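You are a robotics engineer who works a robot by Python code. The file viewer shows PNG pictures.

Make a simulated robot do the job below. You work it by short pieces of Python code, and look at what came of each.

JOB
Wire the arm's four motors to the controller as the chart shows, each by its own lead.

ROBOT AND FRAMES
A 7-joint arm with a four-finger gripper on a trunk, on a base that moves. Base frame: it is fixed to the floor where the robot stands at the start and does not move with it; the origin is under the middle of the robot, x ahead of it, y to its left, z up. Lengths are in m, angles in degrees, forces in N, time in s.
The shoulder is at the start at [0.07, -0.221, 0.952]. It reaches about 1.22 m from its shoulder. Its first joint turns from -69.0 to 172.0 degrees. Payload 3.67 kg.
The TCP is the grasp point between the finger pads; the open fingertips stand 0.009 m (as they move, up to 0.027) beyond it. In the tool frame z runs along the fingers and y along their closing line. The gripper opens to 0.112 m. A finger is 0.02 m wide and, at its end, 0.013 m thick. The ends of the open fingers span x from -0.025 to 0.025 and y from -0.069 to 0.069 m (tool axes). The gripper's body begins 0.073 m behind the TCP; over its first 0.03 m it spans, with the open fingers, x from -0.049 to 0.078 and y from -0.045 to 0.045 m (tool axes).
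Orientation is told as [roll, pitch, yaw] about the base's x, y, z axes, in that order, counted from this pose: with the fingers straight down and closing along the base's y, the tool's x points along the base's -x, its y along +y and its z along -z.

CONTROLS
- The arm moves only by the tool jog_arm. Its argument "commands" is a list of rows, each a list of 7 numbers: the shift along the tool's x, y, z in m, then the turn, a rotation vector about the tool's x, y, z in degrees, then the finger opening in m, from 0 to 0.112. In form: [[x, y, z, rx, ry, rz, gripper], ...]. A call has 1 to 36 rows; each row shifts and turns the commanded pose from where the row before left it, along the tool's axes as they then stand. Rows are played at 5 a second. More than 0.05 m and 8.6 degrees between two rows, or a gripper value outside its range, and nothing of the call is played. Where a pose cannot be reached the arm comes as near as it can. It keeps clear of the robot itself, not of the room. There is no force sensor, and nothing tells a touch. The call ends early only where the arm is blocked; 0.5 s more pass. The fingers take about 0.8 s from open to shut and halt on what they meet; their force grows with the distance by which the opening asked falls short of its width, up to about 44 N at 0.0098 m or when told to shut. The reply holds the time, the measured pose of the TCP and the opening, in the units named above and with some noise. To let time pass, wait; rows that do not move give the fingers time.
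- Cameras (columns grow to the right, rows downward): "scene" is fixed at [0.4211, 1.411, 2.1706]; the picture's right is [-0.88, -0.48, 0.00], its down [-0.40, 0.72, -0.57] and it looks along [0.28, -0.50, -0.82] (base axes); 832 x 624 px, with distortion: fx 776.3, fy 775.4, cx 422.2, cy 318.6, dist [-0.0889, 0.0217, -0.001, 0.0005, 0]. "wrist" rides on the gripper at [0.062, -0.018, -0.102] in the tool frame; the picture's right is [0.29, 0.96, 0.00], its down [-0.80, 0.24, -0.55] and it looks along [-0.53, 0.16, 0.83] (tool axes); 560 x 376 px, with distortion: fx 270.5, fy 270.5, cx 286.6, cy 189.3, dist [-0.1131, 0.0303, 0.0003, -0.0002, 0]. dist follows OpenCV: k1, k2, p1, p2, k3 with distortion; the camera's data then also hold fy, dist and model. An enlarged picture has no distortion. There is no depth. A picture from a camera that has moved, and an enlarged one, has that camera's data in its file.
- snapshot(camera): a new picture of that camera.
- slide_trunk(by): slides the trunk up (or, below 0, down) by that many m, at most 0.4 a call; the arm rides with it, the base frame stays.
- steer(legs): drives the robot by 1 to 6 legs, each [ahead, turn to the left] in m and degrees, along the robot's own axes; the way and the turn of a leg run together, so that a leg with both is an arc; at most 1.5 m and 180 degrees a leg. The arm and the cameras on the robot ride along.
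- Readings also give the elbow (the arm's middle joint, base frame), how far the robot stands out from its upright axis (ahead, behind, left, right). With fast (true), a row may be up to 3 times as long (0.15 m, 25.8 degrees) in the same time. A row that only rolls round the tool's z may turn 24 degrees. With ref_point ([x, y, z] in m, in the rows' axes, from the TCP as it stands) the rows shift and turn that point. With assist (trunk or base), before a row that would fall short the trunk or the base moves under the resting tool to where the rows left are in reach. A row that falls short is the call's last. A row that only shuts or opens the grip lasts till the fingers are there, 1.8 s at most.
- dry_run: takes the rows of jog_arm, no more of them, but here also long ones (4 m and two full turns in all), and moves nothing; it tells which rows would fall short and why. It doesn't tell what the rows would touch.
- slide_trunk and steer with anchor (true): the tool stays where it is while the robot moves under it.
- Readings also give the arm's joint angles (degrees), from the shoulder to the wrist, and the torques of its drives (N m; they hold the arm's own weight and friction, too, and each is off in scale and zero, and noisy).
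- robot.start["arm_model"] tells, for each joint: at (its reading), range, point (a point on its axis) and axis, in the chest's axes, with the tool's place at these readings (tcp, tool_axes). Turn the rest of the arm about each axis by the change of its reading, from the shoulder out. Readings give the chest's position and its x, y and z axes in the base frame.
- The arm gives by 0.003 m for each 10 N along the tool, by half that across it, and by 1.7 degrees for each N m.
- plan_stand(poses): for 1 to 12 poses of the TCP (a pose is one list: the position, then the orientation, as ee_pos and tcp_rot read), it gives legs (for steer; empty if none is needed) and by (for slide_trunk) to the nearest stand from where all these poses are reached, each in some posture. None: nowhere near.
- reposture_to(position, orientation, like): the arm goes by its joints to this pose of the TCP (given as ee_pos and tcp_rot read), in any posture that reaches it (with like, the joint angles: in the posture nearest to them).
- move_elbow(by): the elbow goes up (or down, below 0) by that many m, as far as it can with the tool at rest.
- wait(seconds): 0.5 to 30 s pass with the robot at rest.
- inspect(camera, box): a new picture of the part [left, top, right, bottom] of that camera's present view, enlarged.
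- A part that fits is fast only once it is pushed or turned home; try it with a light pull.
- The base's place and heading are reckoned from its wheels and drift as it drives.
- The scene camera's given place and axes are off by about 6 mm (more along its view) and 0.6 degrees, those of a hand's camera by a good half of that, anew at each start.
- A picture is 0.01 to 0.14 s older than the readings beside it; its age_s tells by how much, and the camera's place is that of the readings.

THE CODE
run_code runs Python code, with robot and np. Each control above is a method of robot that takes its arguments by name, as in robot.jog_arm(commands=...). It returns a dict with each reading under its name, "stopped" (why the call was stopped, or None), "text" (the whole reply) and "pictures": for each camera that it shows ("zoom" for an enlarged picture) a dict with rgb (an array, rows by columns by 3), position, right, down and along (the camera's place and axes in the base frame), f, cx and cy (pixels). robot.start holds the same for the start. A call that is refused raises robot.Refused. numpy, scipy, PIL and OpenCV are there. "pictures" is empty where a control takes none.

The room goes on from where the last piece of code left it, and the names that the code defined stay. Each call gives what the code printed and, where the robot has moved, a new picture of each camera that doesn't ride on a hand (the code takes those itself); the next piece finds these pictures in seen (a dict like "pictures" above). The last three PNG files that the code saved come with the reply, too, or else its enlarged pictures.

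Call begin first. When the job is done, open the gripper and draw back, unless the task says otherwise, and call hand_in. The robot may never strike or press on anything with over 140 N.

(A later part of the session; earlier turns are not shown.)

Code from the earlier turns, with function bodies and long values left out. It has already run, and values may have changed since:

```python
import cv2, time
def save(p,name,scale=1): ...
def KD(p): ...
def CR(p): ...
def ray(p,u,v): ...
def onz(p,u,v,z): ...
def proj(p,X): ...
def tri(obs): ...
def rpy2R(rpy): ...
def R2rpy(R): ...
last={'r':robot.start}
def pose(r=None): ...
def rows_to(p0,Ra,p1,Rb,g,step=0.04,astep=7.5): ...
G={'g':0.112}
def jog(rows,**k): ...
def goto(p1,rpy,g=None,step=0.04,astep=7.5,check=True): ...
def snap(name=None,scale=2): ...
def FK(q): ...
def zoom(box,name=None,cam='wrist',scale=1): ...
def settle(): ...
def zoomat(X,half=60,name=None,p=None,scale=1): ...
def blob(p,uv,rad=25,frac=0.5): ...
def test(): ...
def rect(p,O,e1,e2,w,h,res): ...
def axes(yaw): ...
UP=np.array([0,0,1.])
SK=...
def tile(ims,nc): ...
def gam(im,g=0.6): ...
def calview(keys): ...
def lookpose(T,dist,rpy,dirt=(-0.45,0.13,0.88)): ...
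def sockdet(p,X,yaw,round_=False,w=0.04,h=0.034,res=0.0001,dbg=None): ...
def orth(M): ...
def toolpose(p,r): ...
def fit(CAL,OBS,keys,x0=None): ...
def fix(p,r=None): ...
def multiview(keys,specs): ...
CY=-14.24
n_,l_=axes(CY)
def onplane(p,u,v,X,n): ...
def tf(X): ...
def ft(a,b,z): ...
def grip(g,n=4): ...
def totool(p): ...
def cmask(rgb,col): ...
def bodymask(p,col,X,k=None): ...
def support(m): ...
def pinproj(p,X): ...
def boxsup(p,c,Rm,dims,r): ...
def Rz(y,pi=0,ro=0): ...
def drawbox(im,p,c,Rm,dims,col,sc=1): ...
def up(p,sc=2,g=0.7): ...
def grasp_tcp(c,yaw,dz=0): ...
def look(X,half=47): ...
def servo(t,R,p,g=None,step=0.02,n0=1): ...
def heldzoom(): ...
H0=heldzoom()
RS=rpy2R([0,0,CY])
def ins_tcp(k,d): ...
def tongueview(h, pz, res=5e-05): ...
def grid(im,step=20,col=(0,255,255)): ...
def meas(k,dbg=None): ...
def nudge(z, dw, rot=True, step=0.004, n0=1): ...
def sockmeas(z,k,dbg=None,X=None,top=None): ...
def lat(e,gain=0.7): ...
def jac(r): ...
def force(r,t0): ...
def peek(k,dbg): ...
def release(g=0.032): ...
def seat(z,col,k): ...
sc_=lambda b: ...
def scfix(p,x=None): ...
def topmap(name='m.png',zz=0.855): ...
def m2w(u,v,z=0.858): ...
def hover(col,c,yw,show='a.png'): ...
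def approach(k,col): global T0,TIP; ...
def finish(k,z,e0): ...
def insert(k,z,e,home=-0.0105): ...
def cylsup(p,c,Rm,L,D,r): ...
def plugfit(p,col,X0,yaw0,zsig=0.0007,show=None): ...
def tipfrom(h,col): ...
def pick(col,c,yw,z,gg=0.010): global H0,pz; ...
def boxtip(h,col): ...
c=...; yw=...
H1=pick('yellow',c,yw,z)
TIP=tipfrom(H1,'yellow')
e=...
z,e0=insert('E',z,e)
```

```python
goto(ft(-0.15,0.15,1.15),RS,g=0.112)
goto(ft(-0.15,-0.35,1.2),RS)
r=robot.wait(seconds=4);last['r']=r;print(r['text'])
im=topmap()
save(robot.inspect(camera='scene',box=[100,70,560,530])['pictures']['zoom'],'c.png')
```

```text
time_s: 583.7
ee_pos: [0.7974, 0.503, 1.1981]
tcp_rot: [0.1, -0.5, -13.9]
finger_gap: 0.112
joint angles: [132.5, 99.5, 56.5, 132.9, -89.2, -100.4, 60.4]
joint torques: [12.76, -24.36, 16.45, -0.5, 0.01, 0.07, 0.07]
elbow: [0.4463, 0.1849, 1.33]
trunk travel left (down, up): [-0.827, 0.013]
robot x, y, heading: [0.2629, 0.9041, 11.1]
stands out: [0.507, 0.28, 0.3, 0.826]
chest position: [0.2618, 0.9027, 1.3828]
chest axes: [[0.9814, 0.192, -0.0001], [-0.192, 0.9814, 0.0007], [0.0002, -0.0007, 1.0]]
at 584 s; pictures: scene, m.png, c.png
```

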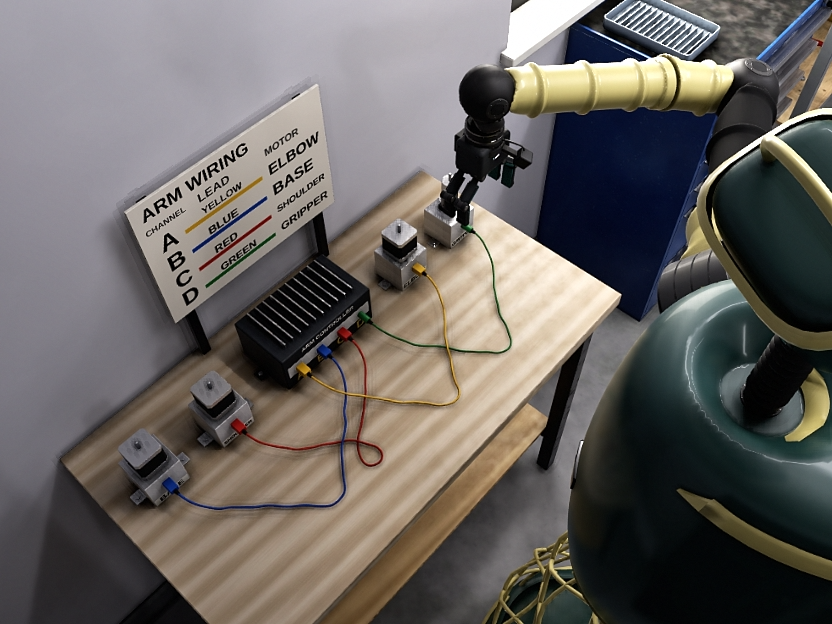

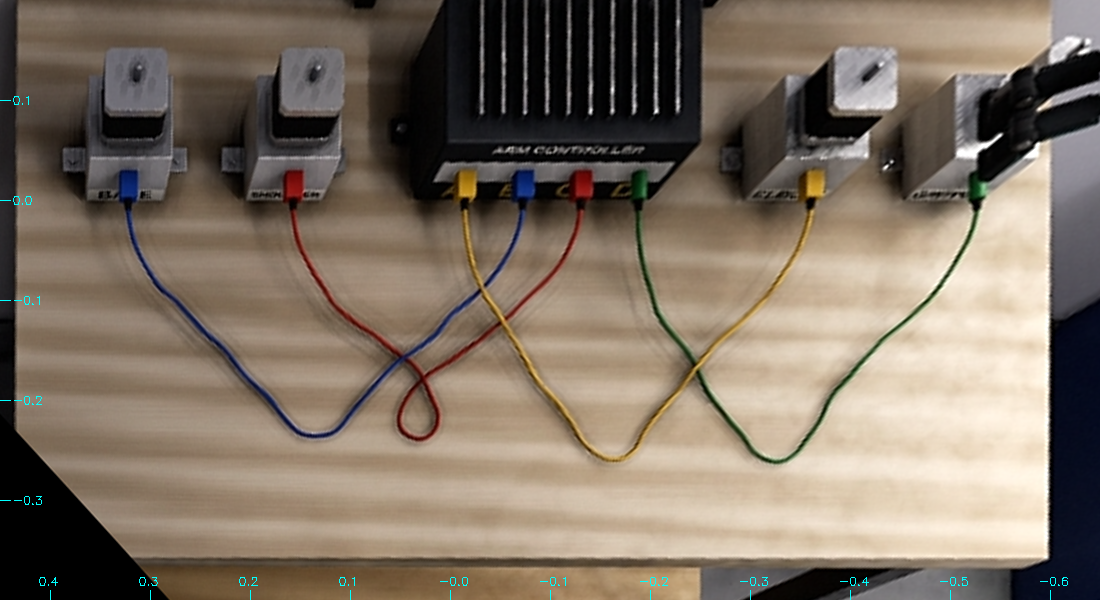

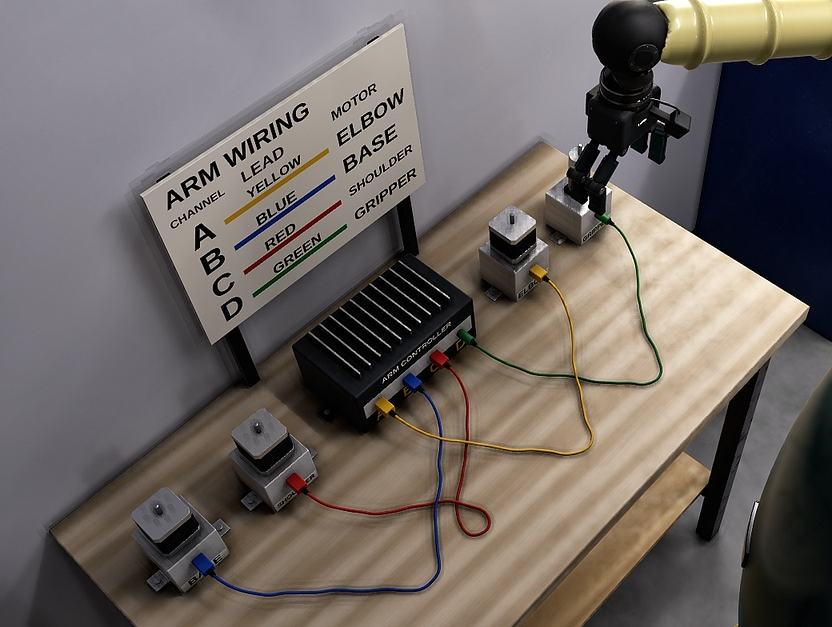

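Request:
hand_in()

```text
Handed in.
```

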